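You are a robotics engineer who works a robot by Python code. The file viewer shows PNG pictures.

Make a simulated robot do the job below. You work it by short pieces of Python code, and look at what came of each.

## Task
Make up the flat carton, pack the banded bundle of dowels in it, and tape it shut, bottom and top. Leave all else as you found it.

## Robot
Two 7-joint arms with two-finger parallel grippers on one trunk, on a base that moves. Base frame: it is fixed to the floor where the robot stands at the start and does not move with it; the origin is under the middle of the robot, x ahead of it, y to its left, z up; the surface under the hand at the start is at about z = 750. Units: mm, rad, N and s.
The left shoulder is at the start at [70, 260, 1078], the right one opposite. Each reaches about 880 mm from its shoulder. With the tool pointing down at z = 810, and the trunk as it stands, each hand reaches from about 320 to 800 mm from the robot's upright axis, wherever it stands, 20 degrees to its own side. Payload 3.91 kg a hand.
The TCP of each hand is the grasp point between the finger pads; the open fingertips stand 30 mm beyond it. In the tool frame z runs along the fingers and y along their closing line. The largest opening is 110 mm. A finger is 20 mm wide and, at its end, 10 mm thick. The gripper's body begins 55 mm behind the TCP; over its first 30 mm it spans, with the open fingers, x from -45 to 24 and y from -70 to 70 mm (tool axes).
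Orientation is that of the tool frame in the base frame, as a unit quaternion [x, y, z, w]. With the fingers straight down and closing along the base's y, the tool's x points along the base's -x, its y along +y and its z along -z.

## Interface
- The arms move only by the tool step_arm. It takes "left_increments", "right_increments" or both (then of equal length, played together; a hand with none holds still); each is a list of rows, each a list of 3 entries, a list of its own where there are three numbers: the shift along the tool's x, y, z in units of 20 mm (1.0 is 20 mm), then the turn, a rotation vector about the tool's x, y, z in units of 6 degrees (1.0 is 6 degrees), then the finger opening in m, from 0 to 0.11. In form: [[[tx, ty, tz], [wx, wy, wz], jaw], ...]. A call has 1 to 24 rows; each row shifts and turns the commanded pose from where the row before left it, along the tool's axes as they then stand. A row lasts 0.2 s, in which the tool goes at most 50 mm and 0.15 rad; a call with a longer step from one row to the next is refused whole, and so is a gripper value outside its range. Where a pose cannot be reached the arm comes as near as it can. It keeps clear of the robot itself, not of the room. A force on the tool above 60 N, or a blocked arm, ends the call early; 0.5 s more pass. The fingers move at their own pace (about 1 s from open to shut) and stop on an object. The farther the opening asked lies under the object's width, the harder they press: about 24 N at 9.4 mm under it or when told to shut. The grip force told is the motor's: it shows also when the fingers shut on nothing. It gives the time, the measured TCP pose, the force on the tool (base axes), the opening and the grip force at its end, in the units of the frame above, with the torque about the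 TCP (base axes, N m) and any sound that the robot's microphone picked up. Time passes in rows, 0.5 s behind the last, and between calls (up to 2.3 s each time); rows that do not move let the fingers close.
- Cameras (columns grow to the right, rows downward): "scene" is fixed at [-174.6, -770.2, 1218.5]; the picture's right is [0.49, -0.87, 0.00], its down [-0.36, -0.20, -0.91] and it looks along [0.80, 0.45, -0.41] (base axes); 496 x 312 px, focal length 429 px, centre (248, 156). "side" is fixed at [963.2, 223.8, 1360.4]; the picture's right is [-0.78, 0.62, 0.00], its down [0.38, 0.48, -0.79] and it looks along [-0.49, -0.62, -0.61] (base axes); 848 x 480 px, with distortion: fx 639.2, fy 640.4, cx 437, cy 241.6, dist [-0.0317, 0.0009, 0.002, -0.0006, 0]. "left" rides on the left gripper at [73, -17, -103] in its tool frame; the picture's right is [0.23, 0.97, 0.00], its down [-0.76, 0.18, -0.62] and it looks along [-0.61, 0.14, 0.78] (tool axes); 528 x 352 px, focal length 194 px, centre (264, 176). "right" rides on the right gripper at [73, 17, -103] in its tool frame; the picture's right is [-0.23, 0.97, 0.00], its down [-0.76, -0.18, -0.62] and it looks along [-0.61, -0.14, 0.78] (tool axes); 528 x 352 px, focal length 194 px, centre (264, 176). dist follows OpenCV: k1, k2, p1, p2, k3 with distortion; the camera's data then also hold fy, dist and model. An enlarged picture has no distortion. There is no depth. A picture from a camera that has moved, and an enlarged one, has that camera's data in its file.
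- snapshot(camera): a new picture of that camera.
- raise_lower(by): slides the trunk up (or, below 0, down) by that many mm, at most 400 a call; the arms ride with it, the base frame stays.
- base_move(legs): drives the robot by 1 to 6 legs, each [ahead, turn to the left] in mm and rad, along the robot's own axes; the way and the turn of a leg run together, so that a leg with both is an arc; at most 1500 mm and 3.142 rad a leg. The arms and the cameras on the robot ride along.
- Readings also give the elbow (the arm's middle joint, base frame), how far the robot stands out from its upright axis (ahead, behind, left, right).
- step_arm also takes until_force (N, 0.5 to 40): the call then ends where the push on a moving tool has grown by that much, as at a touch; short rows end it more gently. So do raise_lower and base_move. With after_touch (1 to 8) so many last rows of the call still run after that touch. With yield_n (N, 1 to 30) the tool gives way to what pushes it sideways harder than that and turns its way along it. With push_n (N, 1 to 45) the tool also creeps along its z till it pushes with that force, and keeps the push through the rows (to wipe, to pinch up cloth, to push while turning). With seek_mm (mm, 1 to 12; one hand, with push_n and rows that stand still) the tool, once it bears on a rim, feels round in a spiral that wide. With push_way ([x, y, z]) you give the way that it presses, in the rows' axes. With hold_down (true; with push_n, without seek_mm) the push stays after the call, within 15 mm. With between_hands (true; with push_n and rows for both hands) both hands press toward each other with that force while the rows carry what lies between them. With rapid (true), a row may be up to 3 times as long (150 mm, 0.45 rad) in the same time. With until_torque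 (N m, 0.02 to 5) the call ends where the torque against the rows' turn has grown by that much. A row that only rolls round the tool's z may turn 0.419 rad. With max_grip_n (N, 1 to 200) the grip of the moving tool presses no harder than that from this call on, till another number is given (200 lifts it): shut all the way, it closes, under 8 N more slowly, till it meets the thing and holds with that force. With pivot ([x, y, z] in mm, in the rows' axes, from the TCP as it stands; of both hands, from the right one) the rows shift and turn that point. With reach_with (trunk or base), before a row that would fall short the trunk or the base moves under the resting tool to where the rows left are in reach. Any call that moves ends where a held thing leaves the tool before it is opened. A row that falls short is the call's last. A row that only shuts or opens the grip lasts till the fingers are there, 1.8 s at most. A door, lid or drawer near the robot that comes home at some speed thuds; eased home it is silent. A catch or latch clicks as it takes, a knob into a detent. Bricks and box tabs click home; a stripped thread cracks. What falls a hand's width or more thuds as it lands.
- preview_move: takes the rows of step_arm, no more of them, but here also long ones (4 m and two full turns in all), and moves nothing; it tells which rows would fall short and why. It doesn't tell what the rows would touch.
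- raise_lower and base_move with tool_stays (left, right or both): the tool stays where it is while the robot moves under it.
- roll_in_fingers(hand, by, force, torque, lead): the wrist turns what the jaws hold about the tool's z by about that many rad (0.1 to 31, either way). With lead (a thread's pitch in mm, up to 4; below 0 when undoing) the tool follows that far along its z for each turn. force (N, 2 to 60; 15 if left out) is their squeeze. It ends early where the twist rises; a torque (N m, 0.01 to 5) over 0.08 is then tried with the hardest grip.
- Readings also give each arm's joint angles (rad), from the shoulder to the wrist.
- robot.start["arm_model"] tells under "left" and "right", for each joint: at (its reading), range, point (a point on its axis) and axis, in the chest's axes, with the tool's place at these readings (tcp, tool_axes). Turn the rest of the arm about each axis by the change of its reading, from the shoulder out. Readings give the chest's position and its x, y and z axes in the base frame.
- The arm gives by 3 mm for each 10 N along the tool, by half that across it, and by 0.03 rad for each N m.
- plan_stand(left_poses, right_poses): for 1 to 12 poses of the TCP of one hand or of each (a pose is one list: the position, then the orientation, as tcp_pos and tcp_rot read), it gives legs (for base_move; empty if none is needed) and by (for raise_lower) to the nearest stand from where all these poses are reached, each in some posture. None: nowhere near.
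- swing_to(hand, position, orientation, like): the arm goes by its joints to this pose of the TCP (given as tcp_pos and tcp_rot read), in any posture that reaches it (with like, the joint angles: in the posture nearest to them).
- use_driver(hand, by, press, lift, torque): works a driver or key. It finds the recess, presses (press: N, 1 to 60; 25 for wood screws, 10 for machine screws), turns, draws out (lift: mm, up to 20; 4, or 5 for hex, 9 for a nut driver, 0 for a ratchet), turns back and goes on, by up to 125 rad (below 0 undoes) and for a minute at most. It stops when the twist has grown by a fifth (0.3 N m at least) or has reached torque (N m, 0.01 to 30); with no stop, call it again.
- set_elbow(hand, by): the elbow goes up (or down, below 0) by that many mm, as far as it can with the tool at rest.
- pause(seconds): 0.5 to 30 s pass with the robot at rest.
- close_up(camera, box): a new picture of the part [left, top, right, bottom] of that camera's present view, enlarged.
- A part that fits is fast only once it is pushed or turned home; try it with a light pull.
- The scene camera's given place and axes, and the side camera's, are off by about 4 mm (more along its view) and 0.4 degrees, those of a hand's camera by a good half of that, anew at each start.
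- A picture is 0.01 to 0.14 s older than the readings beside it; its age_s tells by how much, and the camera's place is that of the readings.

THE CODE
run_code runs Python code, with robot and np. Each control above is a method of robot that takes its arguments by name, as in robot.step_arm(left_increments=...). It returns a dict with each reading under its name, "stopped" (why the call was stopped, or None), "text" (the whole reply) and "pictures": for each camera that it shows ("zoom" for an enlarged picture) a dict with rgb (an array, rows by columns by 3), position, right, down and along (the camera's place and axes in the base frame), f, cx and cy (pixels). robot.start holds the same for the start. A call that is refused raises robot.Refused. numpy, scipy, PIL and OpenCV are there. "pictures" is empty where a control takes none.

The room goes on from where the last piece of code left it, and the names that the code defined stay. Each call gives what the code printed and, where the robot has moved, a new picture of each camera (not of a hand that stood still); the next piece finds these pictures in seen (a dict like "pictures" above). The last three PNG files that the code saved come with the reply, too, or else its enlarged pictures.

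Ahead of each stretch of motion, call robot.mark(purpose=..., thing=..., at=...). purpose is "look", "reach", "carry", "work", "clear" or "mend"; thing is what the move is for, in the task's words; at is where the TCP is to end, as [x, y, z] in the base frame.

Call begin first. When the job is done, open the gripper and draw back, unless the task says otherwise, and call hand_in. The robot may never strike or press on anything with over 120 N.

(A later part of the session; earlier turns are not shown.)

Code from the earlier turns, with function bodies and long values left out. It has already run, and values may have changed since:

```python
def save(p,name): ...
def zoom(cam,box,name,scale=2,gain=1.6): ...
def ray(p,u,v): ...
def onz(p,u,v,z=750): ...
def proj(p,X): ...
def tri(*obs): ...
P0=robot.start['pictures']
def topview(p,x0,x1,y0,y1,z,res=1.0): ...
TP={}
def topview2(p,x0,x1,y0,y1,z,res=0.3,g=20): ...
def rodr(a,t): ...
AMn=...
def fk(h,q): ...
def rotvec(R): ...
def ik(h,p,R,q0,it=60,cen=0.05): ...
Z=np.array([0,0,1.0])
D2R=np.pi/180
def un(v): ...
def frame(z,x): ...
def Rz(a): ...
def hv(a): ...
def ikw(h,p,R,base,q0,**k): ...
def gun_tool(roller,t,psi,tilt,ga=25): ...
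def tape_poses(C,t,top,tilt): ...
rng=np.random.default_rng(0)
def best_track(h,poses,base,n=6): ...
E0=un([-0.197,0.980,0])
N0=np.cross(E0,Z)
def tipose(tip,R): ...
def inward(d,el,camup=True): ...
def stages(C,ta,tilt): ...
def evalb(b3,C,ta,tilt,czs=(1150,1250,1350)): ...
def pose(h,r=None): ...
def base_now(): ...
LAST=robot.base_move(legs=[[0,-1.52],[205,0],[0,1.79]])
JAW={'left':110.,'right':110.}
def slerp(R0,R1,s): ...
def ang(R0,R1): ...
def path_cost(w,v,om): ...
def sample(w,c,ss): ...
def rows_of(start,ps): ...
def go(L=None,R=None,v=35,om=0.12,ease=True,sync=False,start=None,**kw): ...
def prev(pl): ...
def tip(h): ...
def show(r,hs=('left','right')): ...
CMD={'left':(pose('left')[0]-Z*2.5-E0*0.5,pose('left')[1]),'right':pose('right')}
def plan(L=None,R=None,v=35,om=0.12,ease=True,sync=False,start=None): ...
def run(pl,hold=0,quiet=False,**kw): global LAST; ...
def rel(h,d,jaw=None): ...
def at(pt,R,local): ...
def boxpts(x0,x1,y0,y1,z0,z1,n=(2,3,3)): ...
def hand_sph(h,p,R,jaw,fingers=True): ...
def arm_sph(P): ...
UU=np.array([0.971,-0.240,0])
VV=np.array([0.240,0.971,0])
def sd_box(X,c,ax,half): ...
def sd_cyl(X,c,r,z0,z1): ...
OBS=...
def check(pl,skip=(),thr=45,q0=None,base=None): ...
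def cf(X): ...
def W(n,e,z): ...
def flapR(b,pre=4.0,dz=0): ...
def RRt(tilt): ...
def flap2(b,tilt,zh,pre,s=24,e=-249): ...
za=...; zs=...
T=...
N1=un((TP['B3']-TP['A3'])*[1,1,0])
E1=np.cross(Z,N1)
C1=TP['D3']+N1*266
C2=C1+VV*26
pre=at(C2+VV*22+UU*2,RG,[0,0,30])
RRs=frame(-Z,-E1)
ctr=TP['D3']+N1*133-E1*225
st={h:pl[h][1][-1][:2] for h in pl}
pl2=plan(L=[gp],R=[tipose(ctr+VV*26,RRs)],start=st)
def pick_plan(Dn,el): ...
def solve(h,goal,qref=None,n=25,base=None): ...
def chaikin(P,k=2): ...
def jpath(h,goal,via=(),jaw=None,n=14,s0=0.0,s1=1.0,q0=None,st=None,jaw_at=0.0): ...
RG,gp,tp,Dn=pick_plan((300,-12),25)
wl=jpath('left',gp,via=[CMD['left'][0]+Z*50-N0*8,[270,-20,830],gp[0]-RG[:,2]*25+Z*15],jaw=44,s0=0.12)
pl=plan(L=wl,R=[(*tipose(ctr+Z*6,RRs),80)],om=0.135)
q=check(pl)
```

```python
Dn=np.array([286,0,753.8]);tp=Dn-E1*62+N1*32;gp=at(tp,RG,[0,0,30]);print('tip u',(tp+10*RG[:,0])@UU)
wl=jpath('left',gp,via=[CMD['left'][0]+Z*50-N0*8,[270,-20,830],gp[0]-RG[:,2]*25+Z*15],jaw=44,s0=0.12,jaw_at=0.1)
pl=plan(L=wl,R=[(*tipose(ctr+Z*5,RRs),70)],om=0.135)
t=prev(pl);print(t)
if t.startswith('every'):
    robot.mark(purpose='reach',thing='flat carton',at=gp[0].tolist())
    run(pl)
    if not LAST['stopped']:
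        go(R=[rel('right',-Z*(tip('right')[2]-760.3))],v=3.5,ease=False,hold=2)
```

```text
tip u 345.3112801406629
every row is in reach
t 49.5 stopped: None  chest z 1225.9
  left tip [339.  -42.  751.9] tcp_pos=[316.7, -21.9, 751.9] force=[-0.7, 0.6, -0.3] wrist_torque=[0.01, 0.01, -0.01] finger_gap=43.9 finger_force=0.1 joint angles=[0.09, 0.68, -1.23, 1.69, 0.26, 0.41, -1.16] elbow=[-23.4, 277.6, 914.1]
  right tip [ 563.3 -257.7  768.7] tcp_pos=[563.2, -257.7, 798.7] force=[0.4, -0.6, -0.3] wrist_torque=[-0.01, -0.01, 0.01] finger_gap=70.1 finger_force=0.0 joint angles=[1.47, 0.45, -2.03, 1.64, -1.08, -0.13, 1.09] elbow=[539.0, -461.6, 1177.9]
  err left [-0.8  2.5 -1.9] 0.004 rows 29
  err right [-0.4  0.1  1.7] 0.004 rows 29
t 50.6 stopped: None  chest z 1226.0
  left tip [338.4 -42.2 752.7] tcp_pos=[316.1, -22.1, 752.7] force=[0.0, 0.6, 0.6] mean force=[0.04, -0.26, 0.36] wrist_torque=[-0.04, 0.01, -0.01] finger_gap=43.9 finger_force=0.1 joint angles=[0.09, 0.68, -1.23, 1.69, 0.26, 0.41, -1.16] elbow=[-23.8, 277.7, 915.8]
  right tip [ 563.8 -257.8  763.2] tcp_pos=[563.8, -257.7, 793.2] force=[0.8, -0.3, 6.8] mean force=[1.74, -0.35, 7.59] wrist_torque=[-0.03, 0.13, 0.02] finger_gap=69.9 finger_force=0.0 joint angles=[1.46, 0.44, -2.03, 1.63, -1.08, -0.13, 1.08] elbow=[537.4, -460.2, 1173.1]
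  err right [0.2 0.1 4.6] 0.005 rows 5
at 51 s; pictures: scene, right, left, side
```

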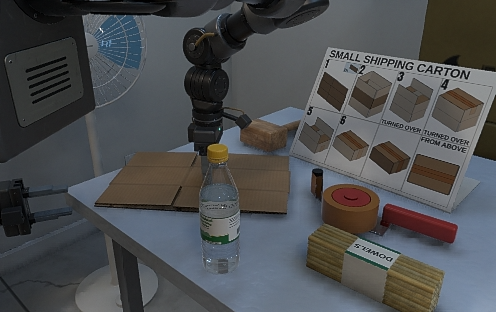

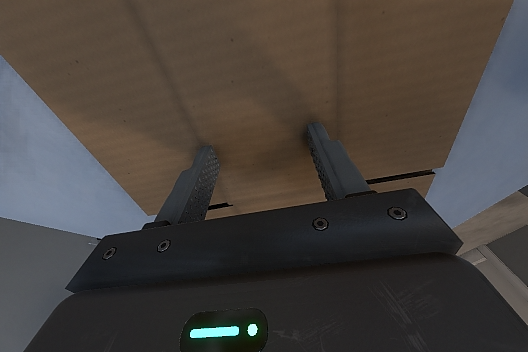

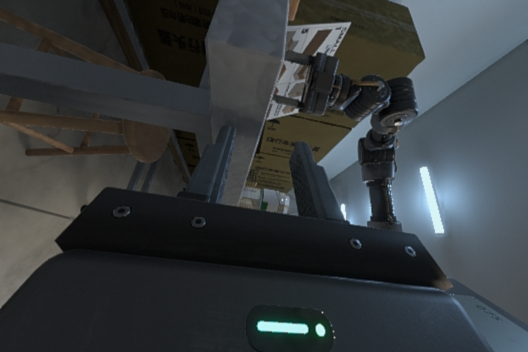

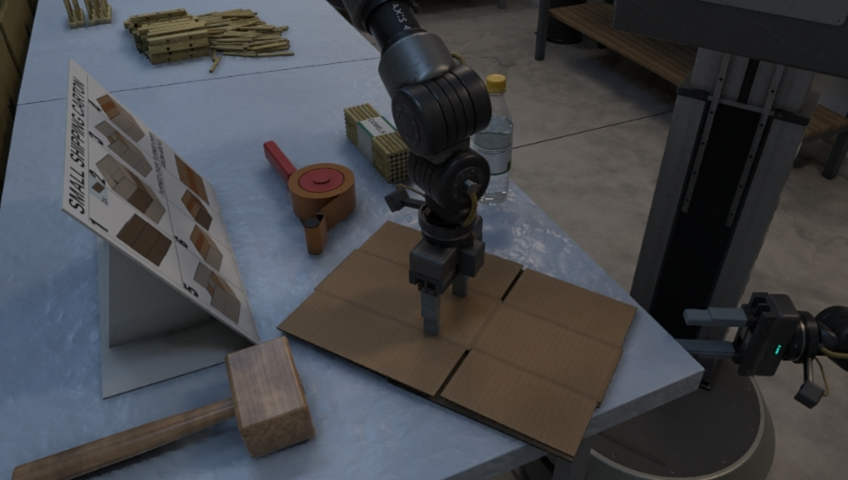

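```python
sh=(Dn-TP['D3'])*[1,1,0]
pl=plan(R=[rel('right',sh+Z*0.5)],v=22)
t=prev(pl);print(t)
if t.startswith('every'):
    robot.mark(purpose='work',thing='flat carton',at=pl['right'][1][-1][0].tolist())
    run(pl)
    zs=zoom('side',[330,200,820,480],'a2.png',scale=1.8)
```

```text
every row is in reach
t 52.4 stopped: None  chest z 1225.3
  left tip [338.3 -42.4 752.9] tcp_pos=[316.0, -22.3, 752.9] force=[-0.3, -0.5, 0.1] wrist_torque=[-0.01, -0.01, 0.02] finger_gap=43.9 finger_force=0.1 joint angles=[0.09, 0.68, -1.23, 1.69, 0.26, 0.42, -1.16] elbow=[-23.2, 277.0, 915.9]
  right tip [ 495.9 -153.8  763.2] tcp_pos=[495.8, -153.7, 793.2] force=[0.8, -1.8, 7.6] wrist_torque=[-0.09, 0.11, 0.05] finger_gap=69.9 finger_force=0.1 joint angles=[1.43, 0.18, -1.98, 1.63, -1.15, -0.17, 1.34] elbow=[527.4, -361.1, 1157.8]
  err right [-1.1  0.8  4.1] 0.006 rows 7
at 52 s; pictures: scene, right, side, a2.png
```

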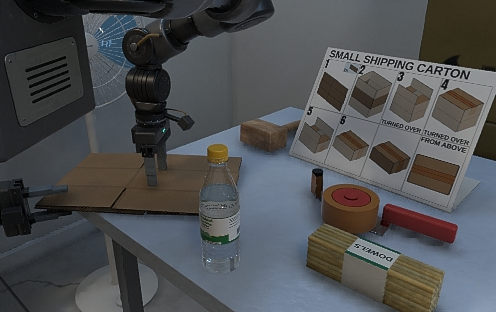

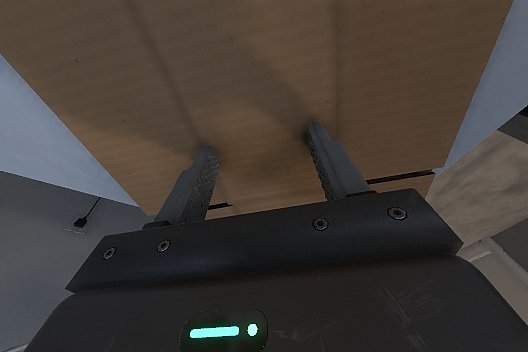

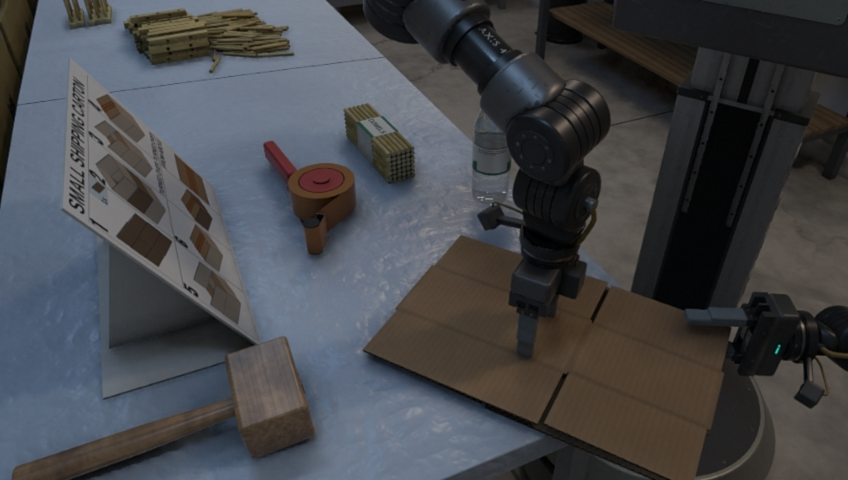

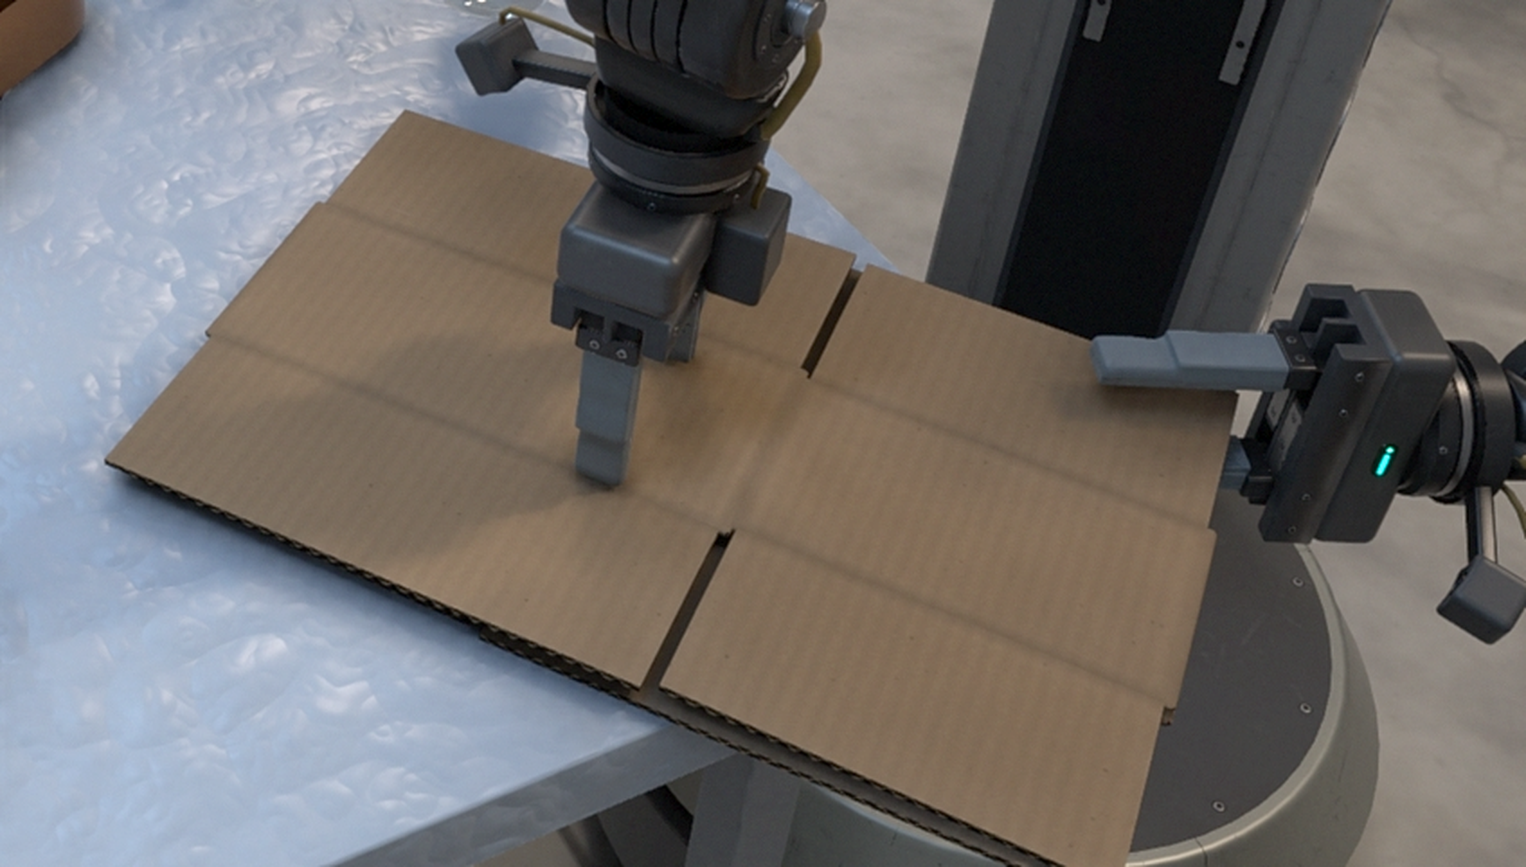

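```python
robot.mark(purpose='reach',thing='flat carton',at=CMD['left'][0].tolist())
go(L=[rel('left',Z*0.7,0)],hold=3)
E2=hv(85);N2=np.cross(E2,Z)
F1=np.column_stack([N1,E1,Z]);F2=np.column_stack([-Z,E2,N2])
D2=np.array([490,-210,1021.3])+E2*203
pg=F1.T@(CMD['left'][0]-Dn);Rg=F1.T@CMD['left'][1]
def carton_L(s,lift):
    Ed=hv(113.2+(85-113.2)*s);F=rodr(Ed,s*np.pi/2)@np.column_stack([np.cross(Ed,Z),Ed,Z])
    D=Dn*(1-s)+D2*s;D[2]=753.8-3.5*s+271*np.sin(s*np.pi/2)+lift
    return D+F@pg,F@Rg
RR2=frame(-Z,-E2)
wl=[carton_L(s,l) for s,l in zip(np.linspace(0,1,9)[1:],[20,25,25,25,22,20,16,10])]
pl0=plan(R=[rel('right',Z*150-E2*30+N2*20,16)])
pl=plan(L=wl,R=[(*tipose(D2-E2*270+N2*25+Z*70,RR2),16),(*tipose(D2-E2*270+N2*7+Z*45,RR2),16)],om=0.1,start={'right':pl0['right'][1][-1][:2]})
q=check(pl0);check(pl,q0=q)
if 2<LAST['left_finger_gap']<12:
    robot.mark(purpose='carry',thing='flat carton',at=wl[-1][0].tolist())
    run(pl0,quiet=True)
    t=prev(pl);print(t)
    if t.startswith('every'): run(pl,hold=1)
```

```text
t 54.0 stopped: None  chest z 1225.4
  left tip [338.5 -41.8 754.5] tcp_pos=[316.2, -21.7, 754.3] force=[-1.5, 0.2, -0.5] mean force=[-1.13, 0.13, -0.05] wrist_torque=[-0.15, -0.11, -0.03] finger_gap=7.8 finger_force=23.9 joint angles=[0.09, 0.68, -1.23, 1.69, 0.26, 0.42, -1.16] elbow=[-23.5, 279.4, 915.5]
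  right tip [ 495.8 -153.6  763.2] tcp_pos=[495.7, -153.6, 793.2] force=[2.9, -2.2, 7.1] mean force=[1.4, -2.11, 8.04] wrist_torque=[-0.09, 0.08, -0.01] finger_gap=69.9 finger_force=0.1 joint angles=[1.43, 0.19, -1.98, 1.63, -1.15, -0.17, 1.34] elbow=[527.4, -361.1, 1157.8]
  err left [-1.3  2.7 -0.2] 0.008 rows 4
clear {'arms': (176, 0)} of 6 ikerr {'left': 0, 'right': 0} {'right': [1.75, 0.31, -1.93, 1.89, -1.23, 0.07, 1.46]}
clear {'arms': (185, 8), 'l.arm-fan': (34, 17)} of 18 ikerr {'left': 0, 'right': 0} {'left': [1.27, 0.43, -1.27, 1.45, -1.02, 0.63, 0.74], 'right': [2.22, 0.54, -1.97, 2.2, -1.21, 0.41, 2.01]}
  err right [-0.2 -0.9 -0.2] 0.005 rows 6
every row is in reach
t 59.8 stopped: None  chest z 1226.6
  left tip [503.2 -70.9 998.7] tcp_pos=[505.4, -43.9, 1011.6] force=[0.1, 0.5, -1.3] wrist_torque=[0.19, 0.0, 0.0] finger_gap=7.8 finger_force=23.8 joint angles=[1.25, 0.43, -1.24, 1.46, -1.04, 0.61, 0.73] elbow=[291.3, 291.9, 1123.5]
  right tip [ 491.1 -276.6 1066.1] tcp_pos=[491.0, -276.6, 1096.1] force=[0.0, 0.1, -0.4] wrist_torque=[-0.03, 0.01, -0.02] finger_gap=16.4 finger_force=0.1 joint angles=[2.25, 0.53, -2.02, 2.2, -1.16, 0.41, 2.02] elbow=[474.7, -510.7, 1428.3]
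  err left [ 0.  -1.4 -0.4] 0.008 rows 19
  err right [-0.1  0.8 -0.2] 0.005 rows 19
at 60 s; pictures: scene, right, left, side
```

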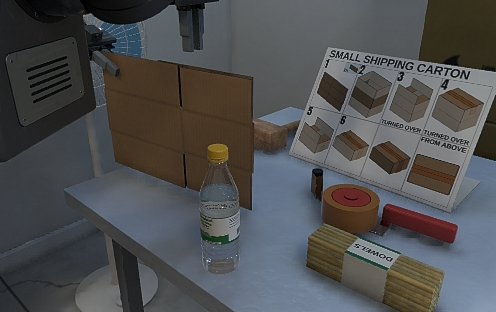

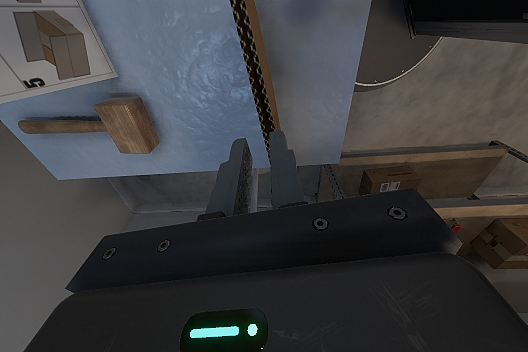

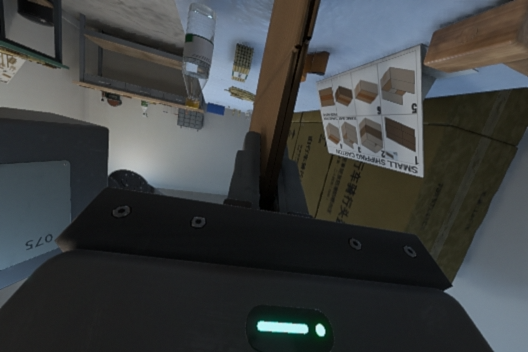

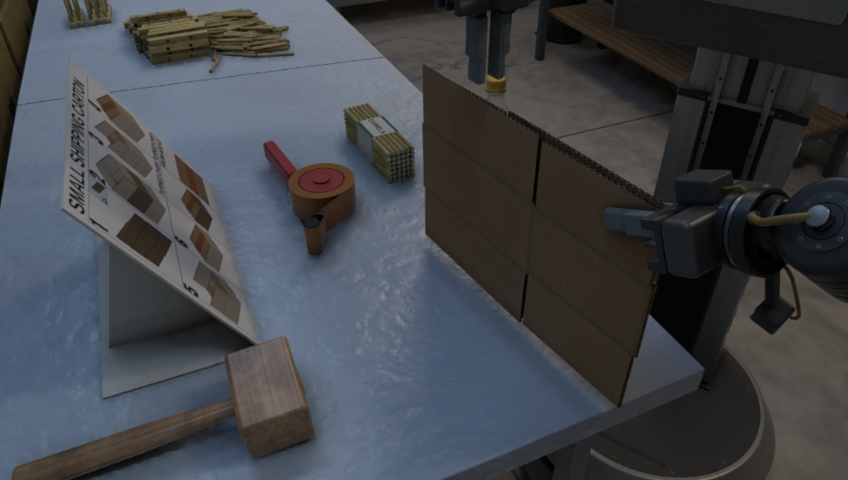

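```python
go(L=[rel('left',-Z*10.5)],v=4,ease=False,hold=2)
zr=zoom('right',[170,0,340,150],'r2.png',scale=2.5)
zs=zoom('side',[400,40,680,240],'a2.png',scale=1.8)
za=zoom('scene',[130,30,270,110],'a1.png',scale=2.5)
```

```text
t 61.3 stopped: None  chest z 1226.0
  left tip [503.7 -70.9 987.6] tcp_pos=[506.2, -43.8, 1000.3] force=[0.3, 0.3, -1.1] mean force=[0.26, -0.14, -1.39] wrist_torque=[0.21, 0.01, -0.03] finger_gap=7.8 finger_force=24.2 joint angles=[1.24, 0.42, -1.25, 1.43, -1.04, 0.62, 0.7] elbow=[290.6, 286.2, 1119.0]
  right tip [ 491.4 -276.3 1065.7] tcp_pos=[491.3, -276.3, 1095.7] force=[0.1, 0.3, 0.7] mean force=[-0.05, -0.27, -0.04] wrist_torque=[-0.02, 0.0, 0.04] finger_gap=16.4 finger_force=0.0 joint angles=[2.25, 0.53, -2.02, 2.2, -1.16, 0.42, 2.02] elbow=[474.7, -510.7, 1428.3]
  err left [ 0.8 -1.3 -1.2] 0.003 rows 5
at 61 s; pictures: scene, left, side, r2.png, a2.png, a1.png
```

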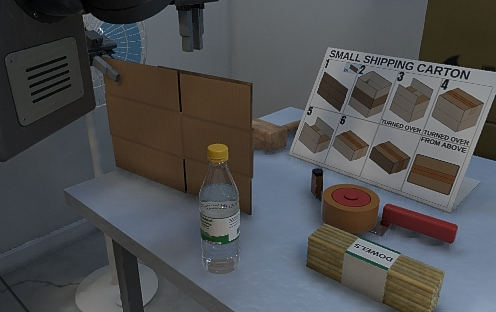

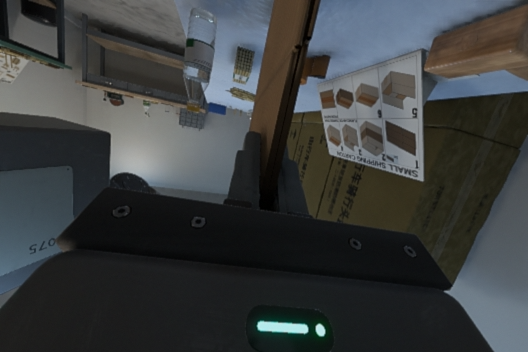

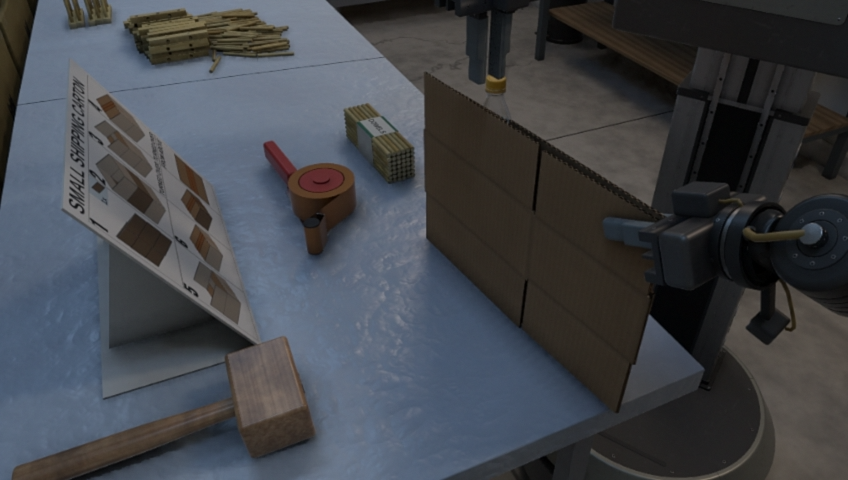

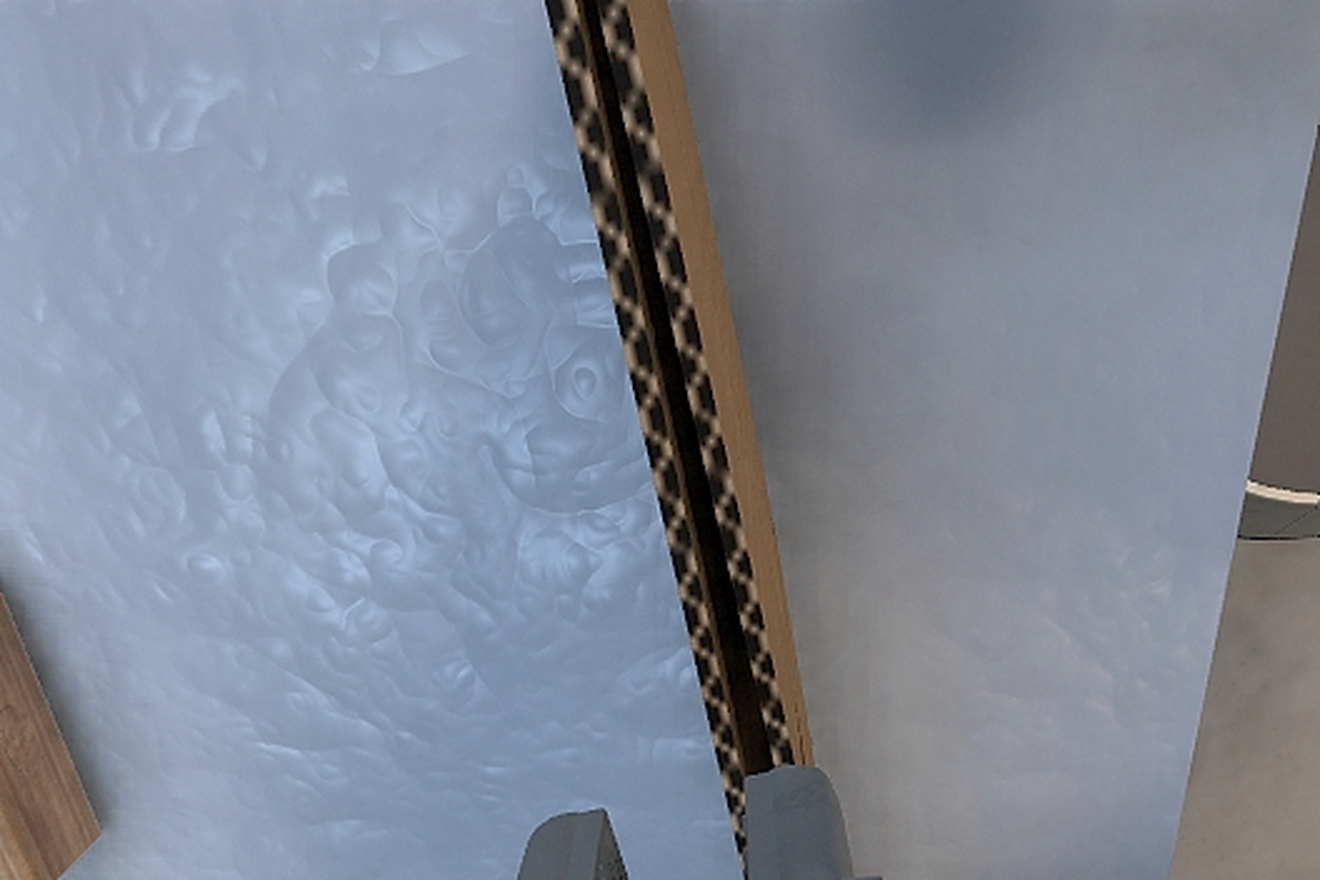

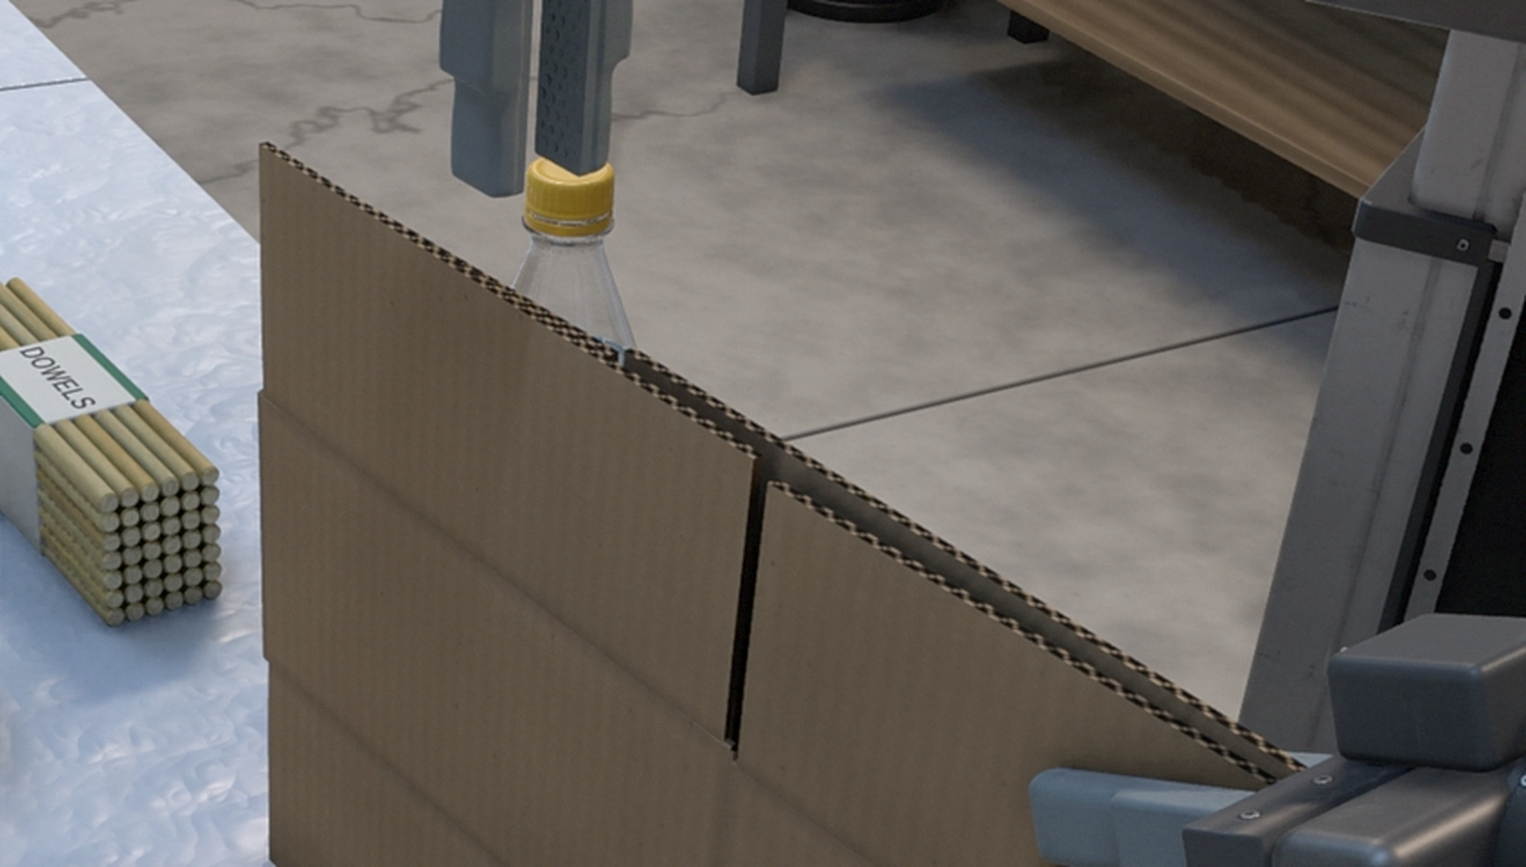

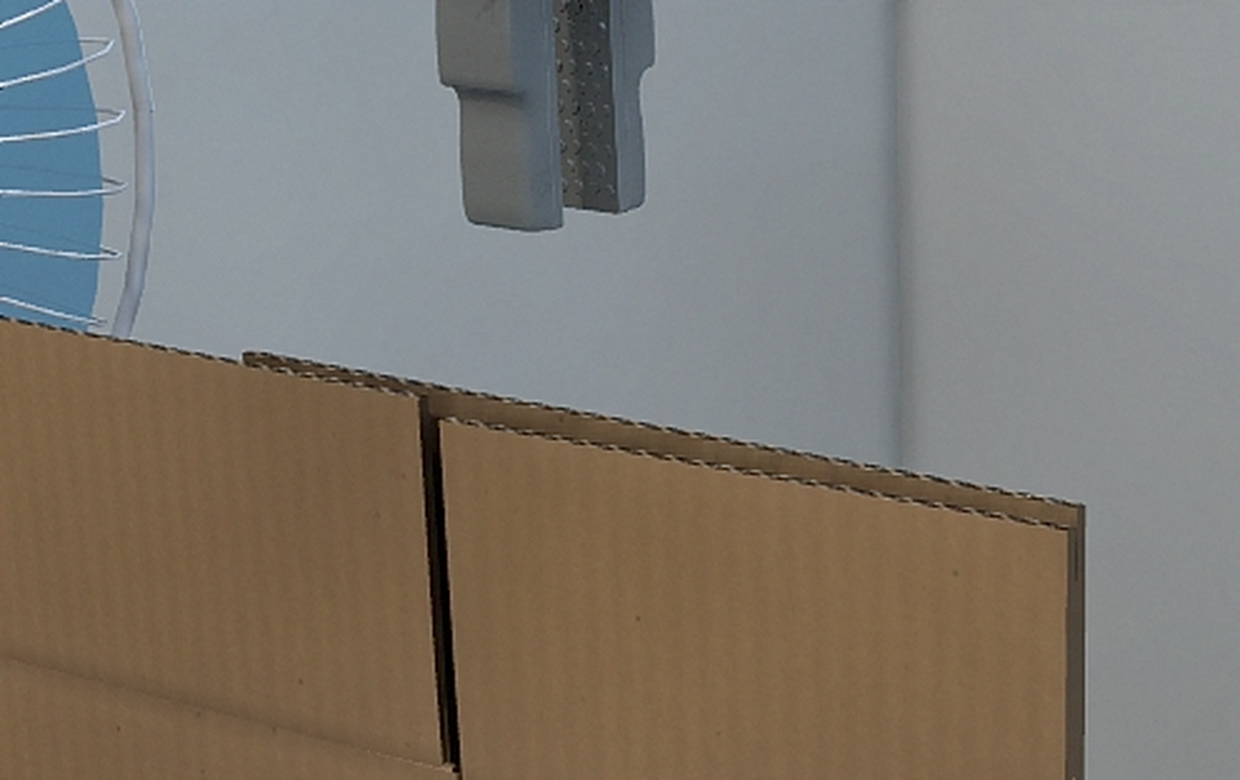

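```python
def cf2(X): X=np.array(X)-D2*[1,1,0]; return np.array([X@N2,X@E2,X[2]])
for k,o in {'A top':[(zs,260,146),(za,1085,505)],'toplong left':[(zs,753,459),(za,252,352)],'botlong right':[(zs,631,349),(za,418,398)],'botshort':[(zs,619,355),(za,440,419)],'near pad corner -e':[(zs,536,153),(za,563,227)]}.items():
    X,e=tri(*o);print(k,cf2(X),e)
p,R=pose('right');print('model near pad -e',cf2(p+R@[10,8.2,30]))
for nm,u,v,z in [('long',565,2,1027),('long',730,780,1027),('short',612,2,1022),('short',778,750,1022),('near pad',745,776,1065.7),('far pad',607,808,1065.7)]: print(nm,cf2(onz(zr,u,v,z)))
zs2=zoom('side',[400,200,680,420],'a2.png',scale=1.8)
za2=zoom('scene',[105,140,265,225],'a1.png',scale=2.5)
```

```text
A top [   7.2 -405.5 1024.9] [0.0, 0.0]
toplong left [  10.5 -171.6 1026.2] [0.8, 0.8]
botlong right [  -1.5 -234.9 1026.1] [0.9, 0.9]
botshort [  -1.6 -240.4 1022. ] [0.4, 0.4]
near pad corner -e [   2.2 -275.8 1067.1] [0.3, 0.3]
model near pad -e [  -1.  -279.  1065.7]
long [   4.3 -357.9 1027. ]
long [   6.8 -261.  1027. ]
short [  -0.6 -357.1 1022. ]
short [  -1.6 -262.1 1022. ]
near pad [   1.1 -279.6 1065.7]
far pad [  19.5 -279.2 1065.7]
at 61 s; pictures: a2.png, a1.png
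```

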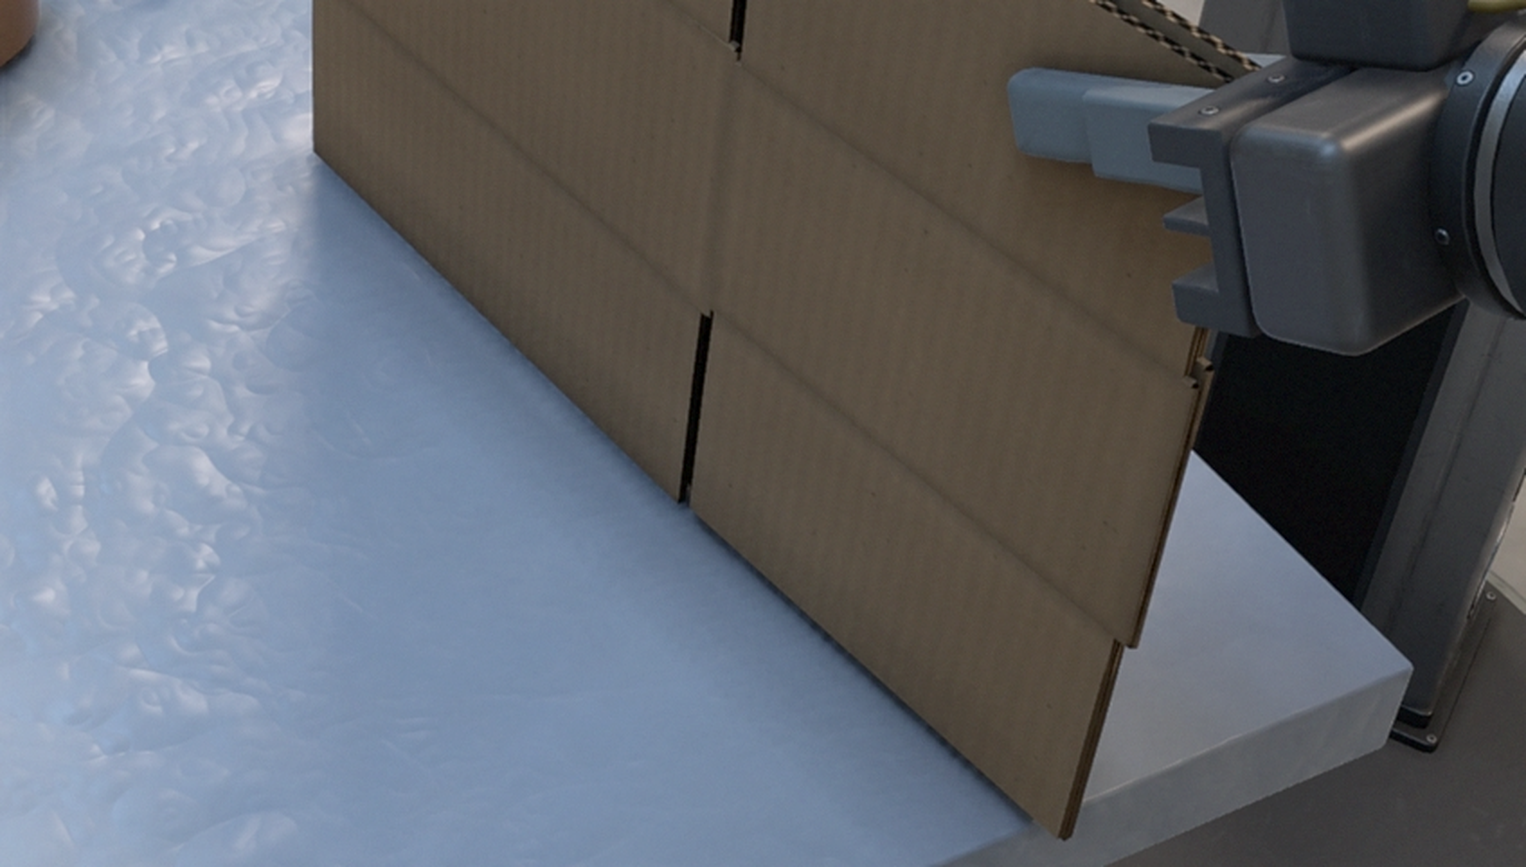

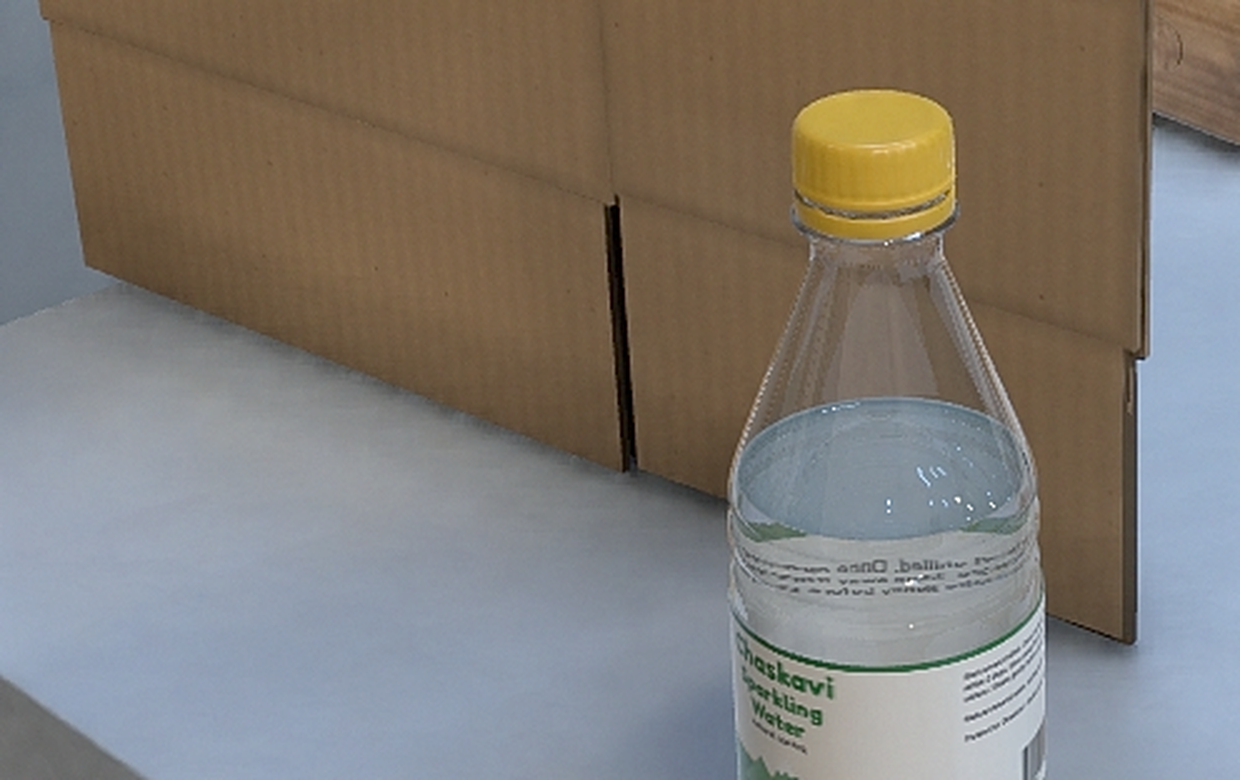

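```python
def W2(n,e,z): return D2*[1,1,0]+N2*n+E2*e+Z*z
robot.mark(purpose='reach',thing='flat carton',at=W2(22,-256,1050).tolist())
go(L=[rel('left',-Z*1.5)],R=[tipose(W2(2.5,-256,1032),RR2),tipose(W2(2.5,-256,1020.5),RR2)],v=14)
go(R=[tipose(W2(22,-256,1020.5),RR2)],v=7,hold=1)
zr=zoom('right',[200,50,340,170],'r2.png',scale=2.5)
za=zoom('scene',[160,45,230,90],'a1.png',scale=2.5)
```

```text
t 62.8 stopped: None  chest z 1226.0
  left tip [503.5 -69.5 986.5] tcp_pos=[506.0, -42.5, 999.3] force=[-0.5, -0.7, -0.5] wrist_torque=[0.2, -0.01, -0.02] finger_gap=7.8 finger_force=23.9 joint angles=[1.24, 0.42, -1.25, 1.43, -1.04, 0.62, 0.7] elbow=[290.6, 286.2, 1119.0]
  right tip [ 486.8 -263.6 1021.7] tcp_pos=[486.7, -263.6, 1051.7] force=[0.0, 0.9, 0.2] wrist_torque=[-0.03, 0.02, 0.0] finger_gap=16.4 finger_force=0.0 joint angles=[2.14, 0.49, -2.03, 2.21, -1.14, 0.29, 2.07] elbow=[496.1, -488.7, 1397.2]
  err left [ 0.6  0.  -0.7] 0.005 rows 5
  err right [-1.2 -0.6  1.2] 0.005 rows 5
t 64.0 stopped: None  chest z 1225.3
  left tip [505.1 -70.3 985.8] tcp_pos=[507.3, -43.3, 998.6] force=[2.5, -0.5, -1.0] wrist_torque=[0.18, -0.01, 0.44] finger_gap=7.8 finger_force=23.6 joint angles=[1.23, 0.42, -1.24, 1.44, -1.04, 0.61, 0.71] elbow=[293.9, 287.5, 1114.3]
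  right tip [ 507.7 -264.5 1021.3] tcp_pos=[507.7, -264.5, 1051.3] force=[-0.8, 1.4, -1.5] wrist_torque=[0.04, 0.05, 0.01] finger_gap=17.0 finger_force=1.3 joint angles=[2.14, 0.49, -2.07, 2.14, -1.13, 0.31, 1.99] elbow=[497.2, -489.4, 1400.5]
  err right [0.4 0.2 0.8] 0.0 rows 5
at 64 s; pictures: scene, right, side, r2.png, a1.png
```

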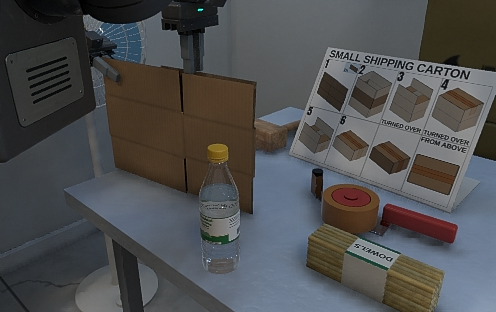

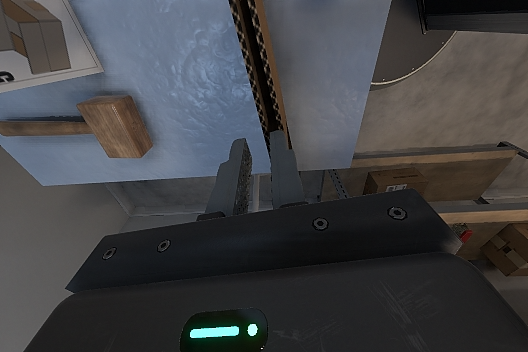

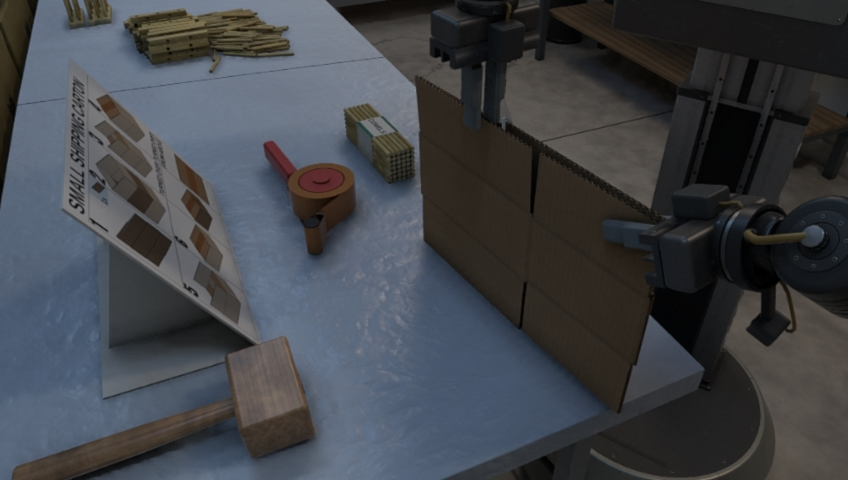

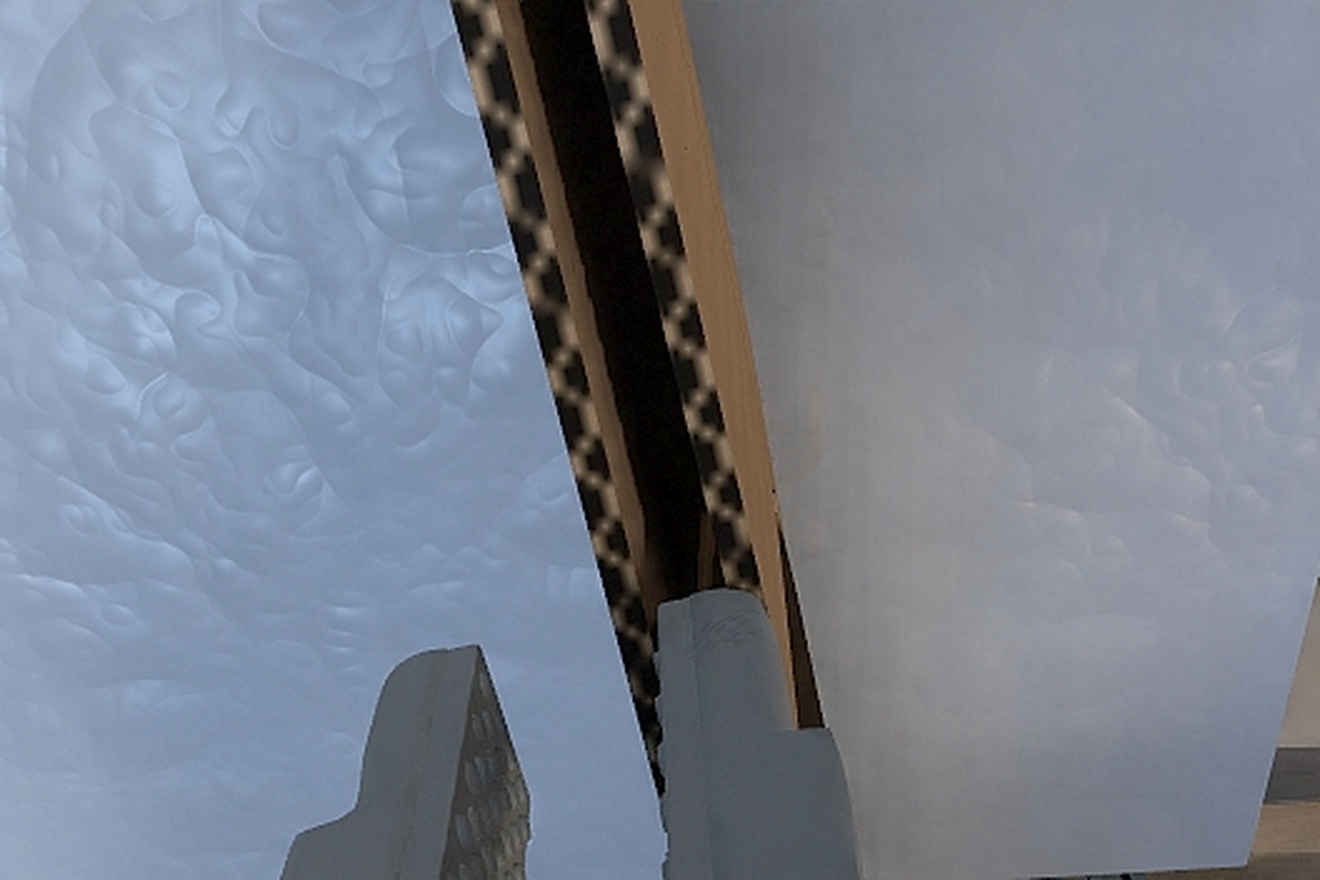

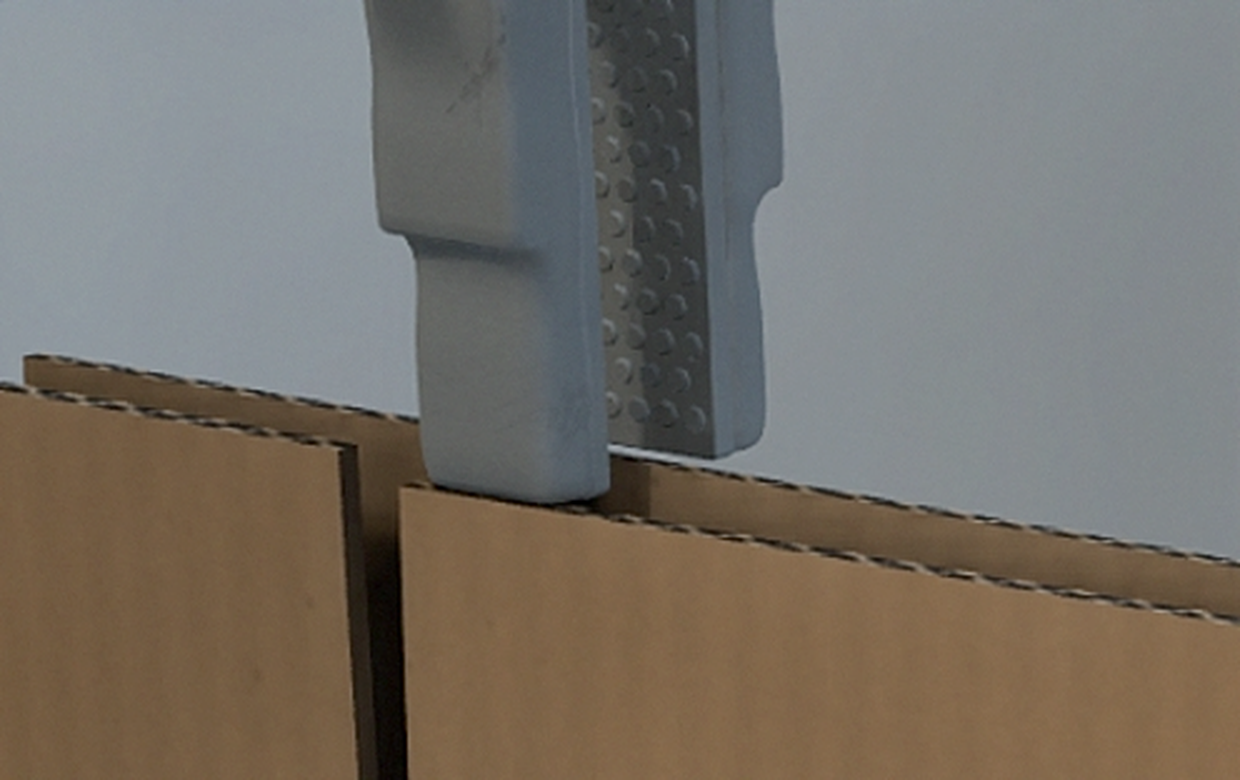

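```python
go(R=[tipose(W2(37,-255,1019.7),RR2)],v=5,hold=2)
zr=zoom('right',[200,50,340,170],'r2.png',scale=2.5)
za=zoom('scene',[160,45,230,90],'a1.png',scale=2.5)
```

```text
t 65.5 stopped: None  chest z 1225.3
  left tip [506.2 -69.2 984.9] tcp_pos=[508.1, -42.1, 997.7] force=[3.8, -2.0, -1.0] mean force=[3.56, -0.45, -1.46] wrist_torque=[0.22, 0.02, 0.69] finger_gap=7.9 finger_force=24.1 joint angles=[1.23, 0.43, -1.24, 1.44, -1.03, 0.6, 0.72] elbow=[290.8, 289.5, 1116.2]
  right tip [ 520.3 -265.3 1020.9] tcp_pos=[520.4, -265.3, 1050.9] force=[-3.8, 1.0, 0.8] mean force=[-3.58, 0.79, 0.43] wrist_torque=[0.04, 0.14, 0.01] finger_gap=17.2 finger_force=1.6 joint angles=[2.13, 0.49, -2.08, 2.09, -1.14, 0.32, 1.93] elbow=[496.5, -491.5, 1398.4]
  err right [-1.9 -0.3  1.2] 0.003 rows 7
at 66 s; pictures: scene, right, side, r2.png, a1.png
```

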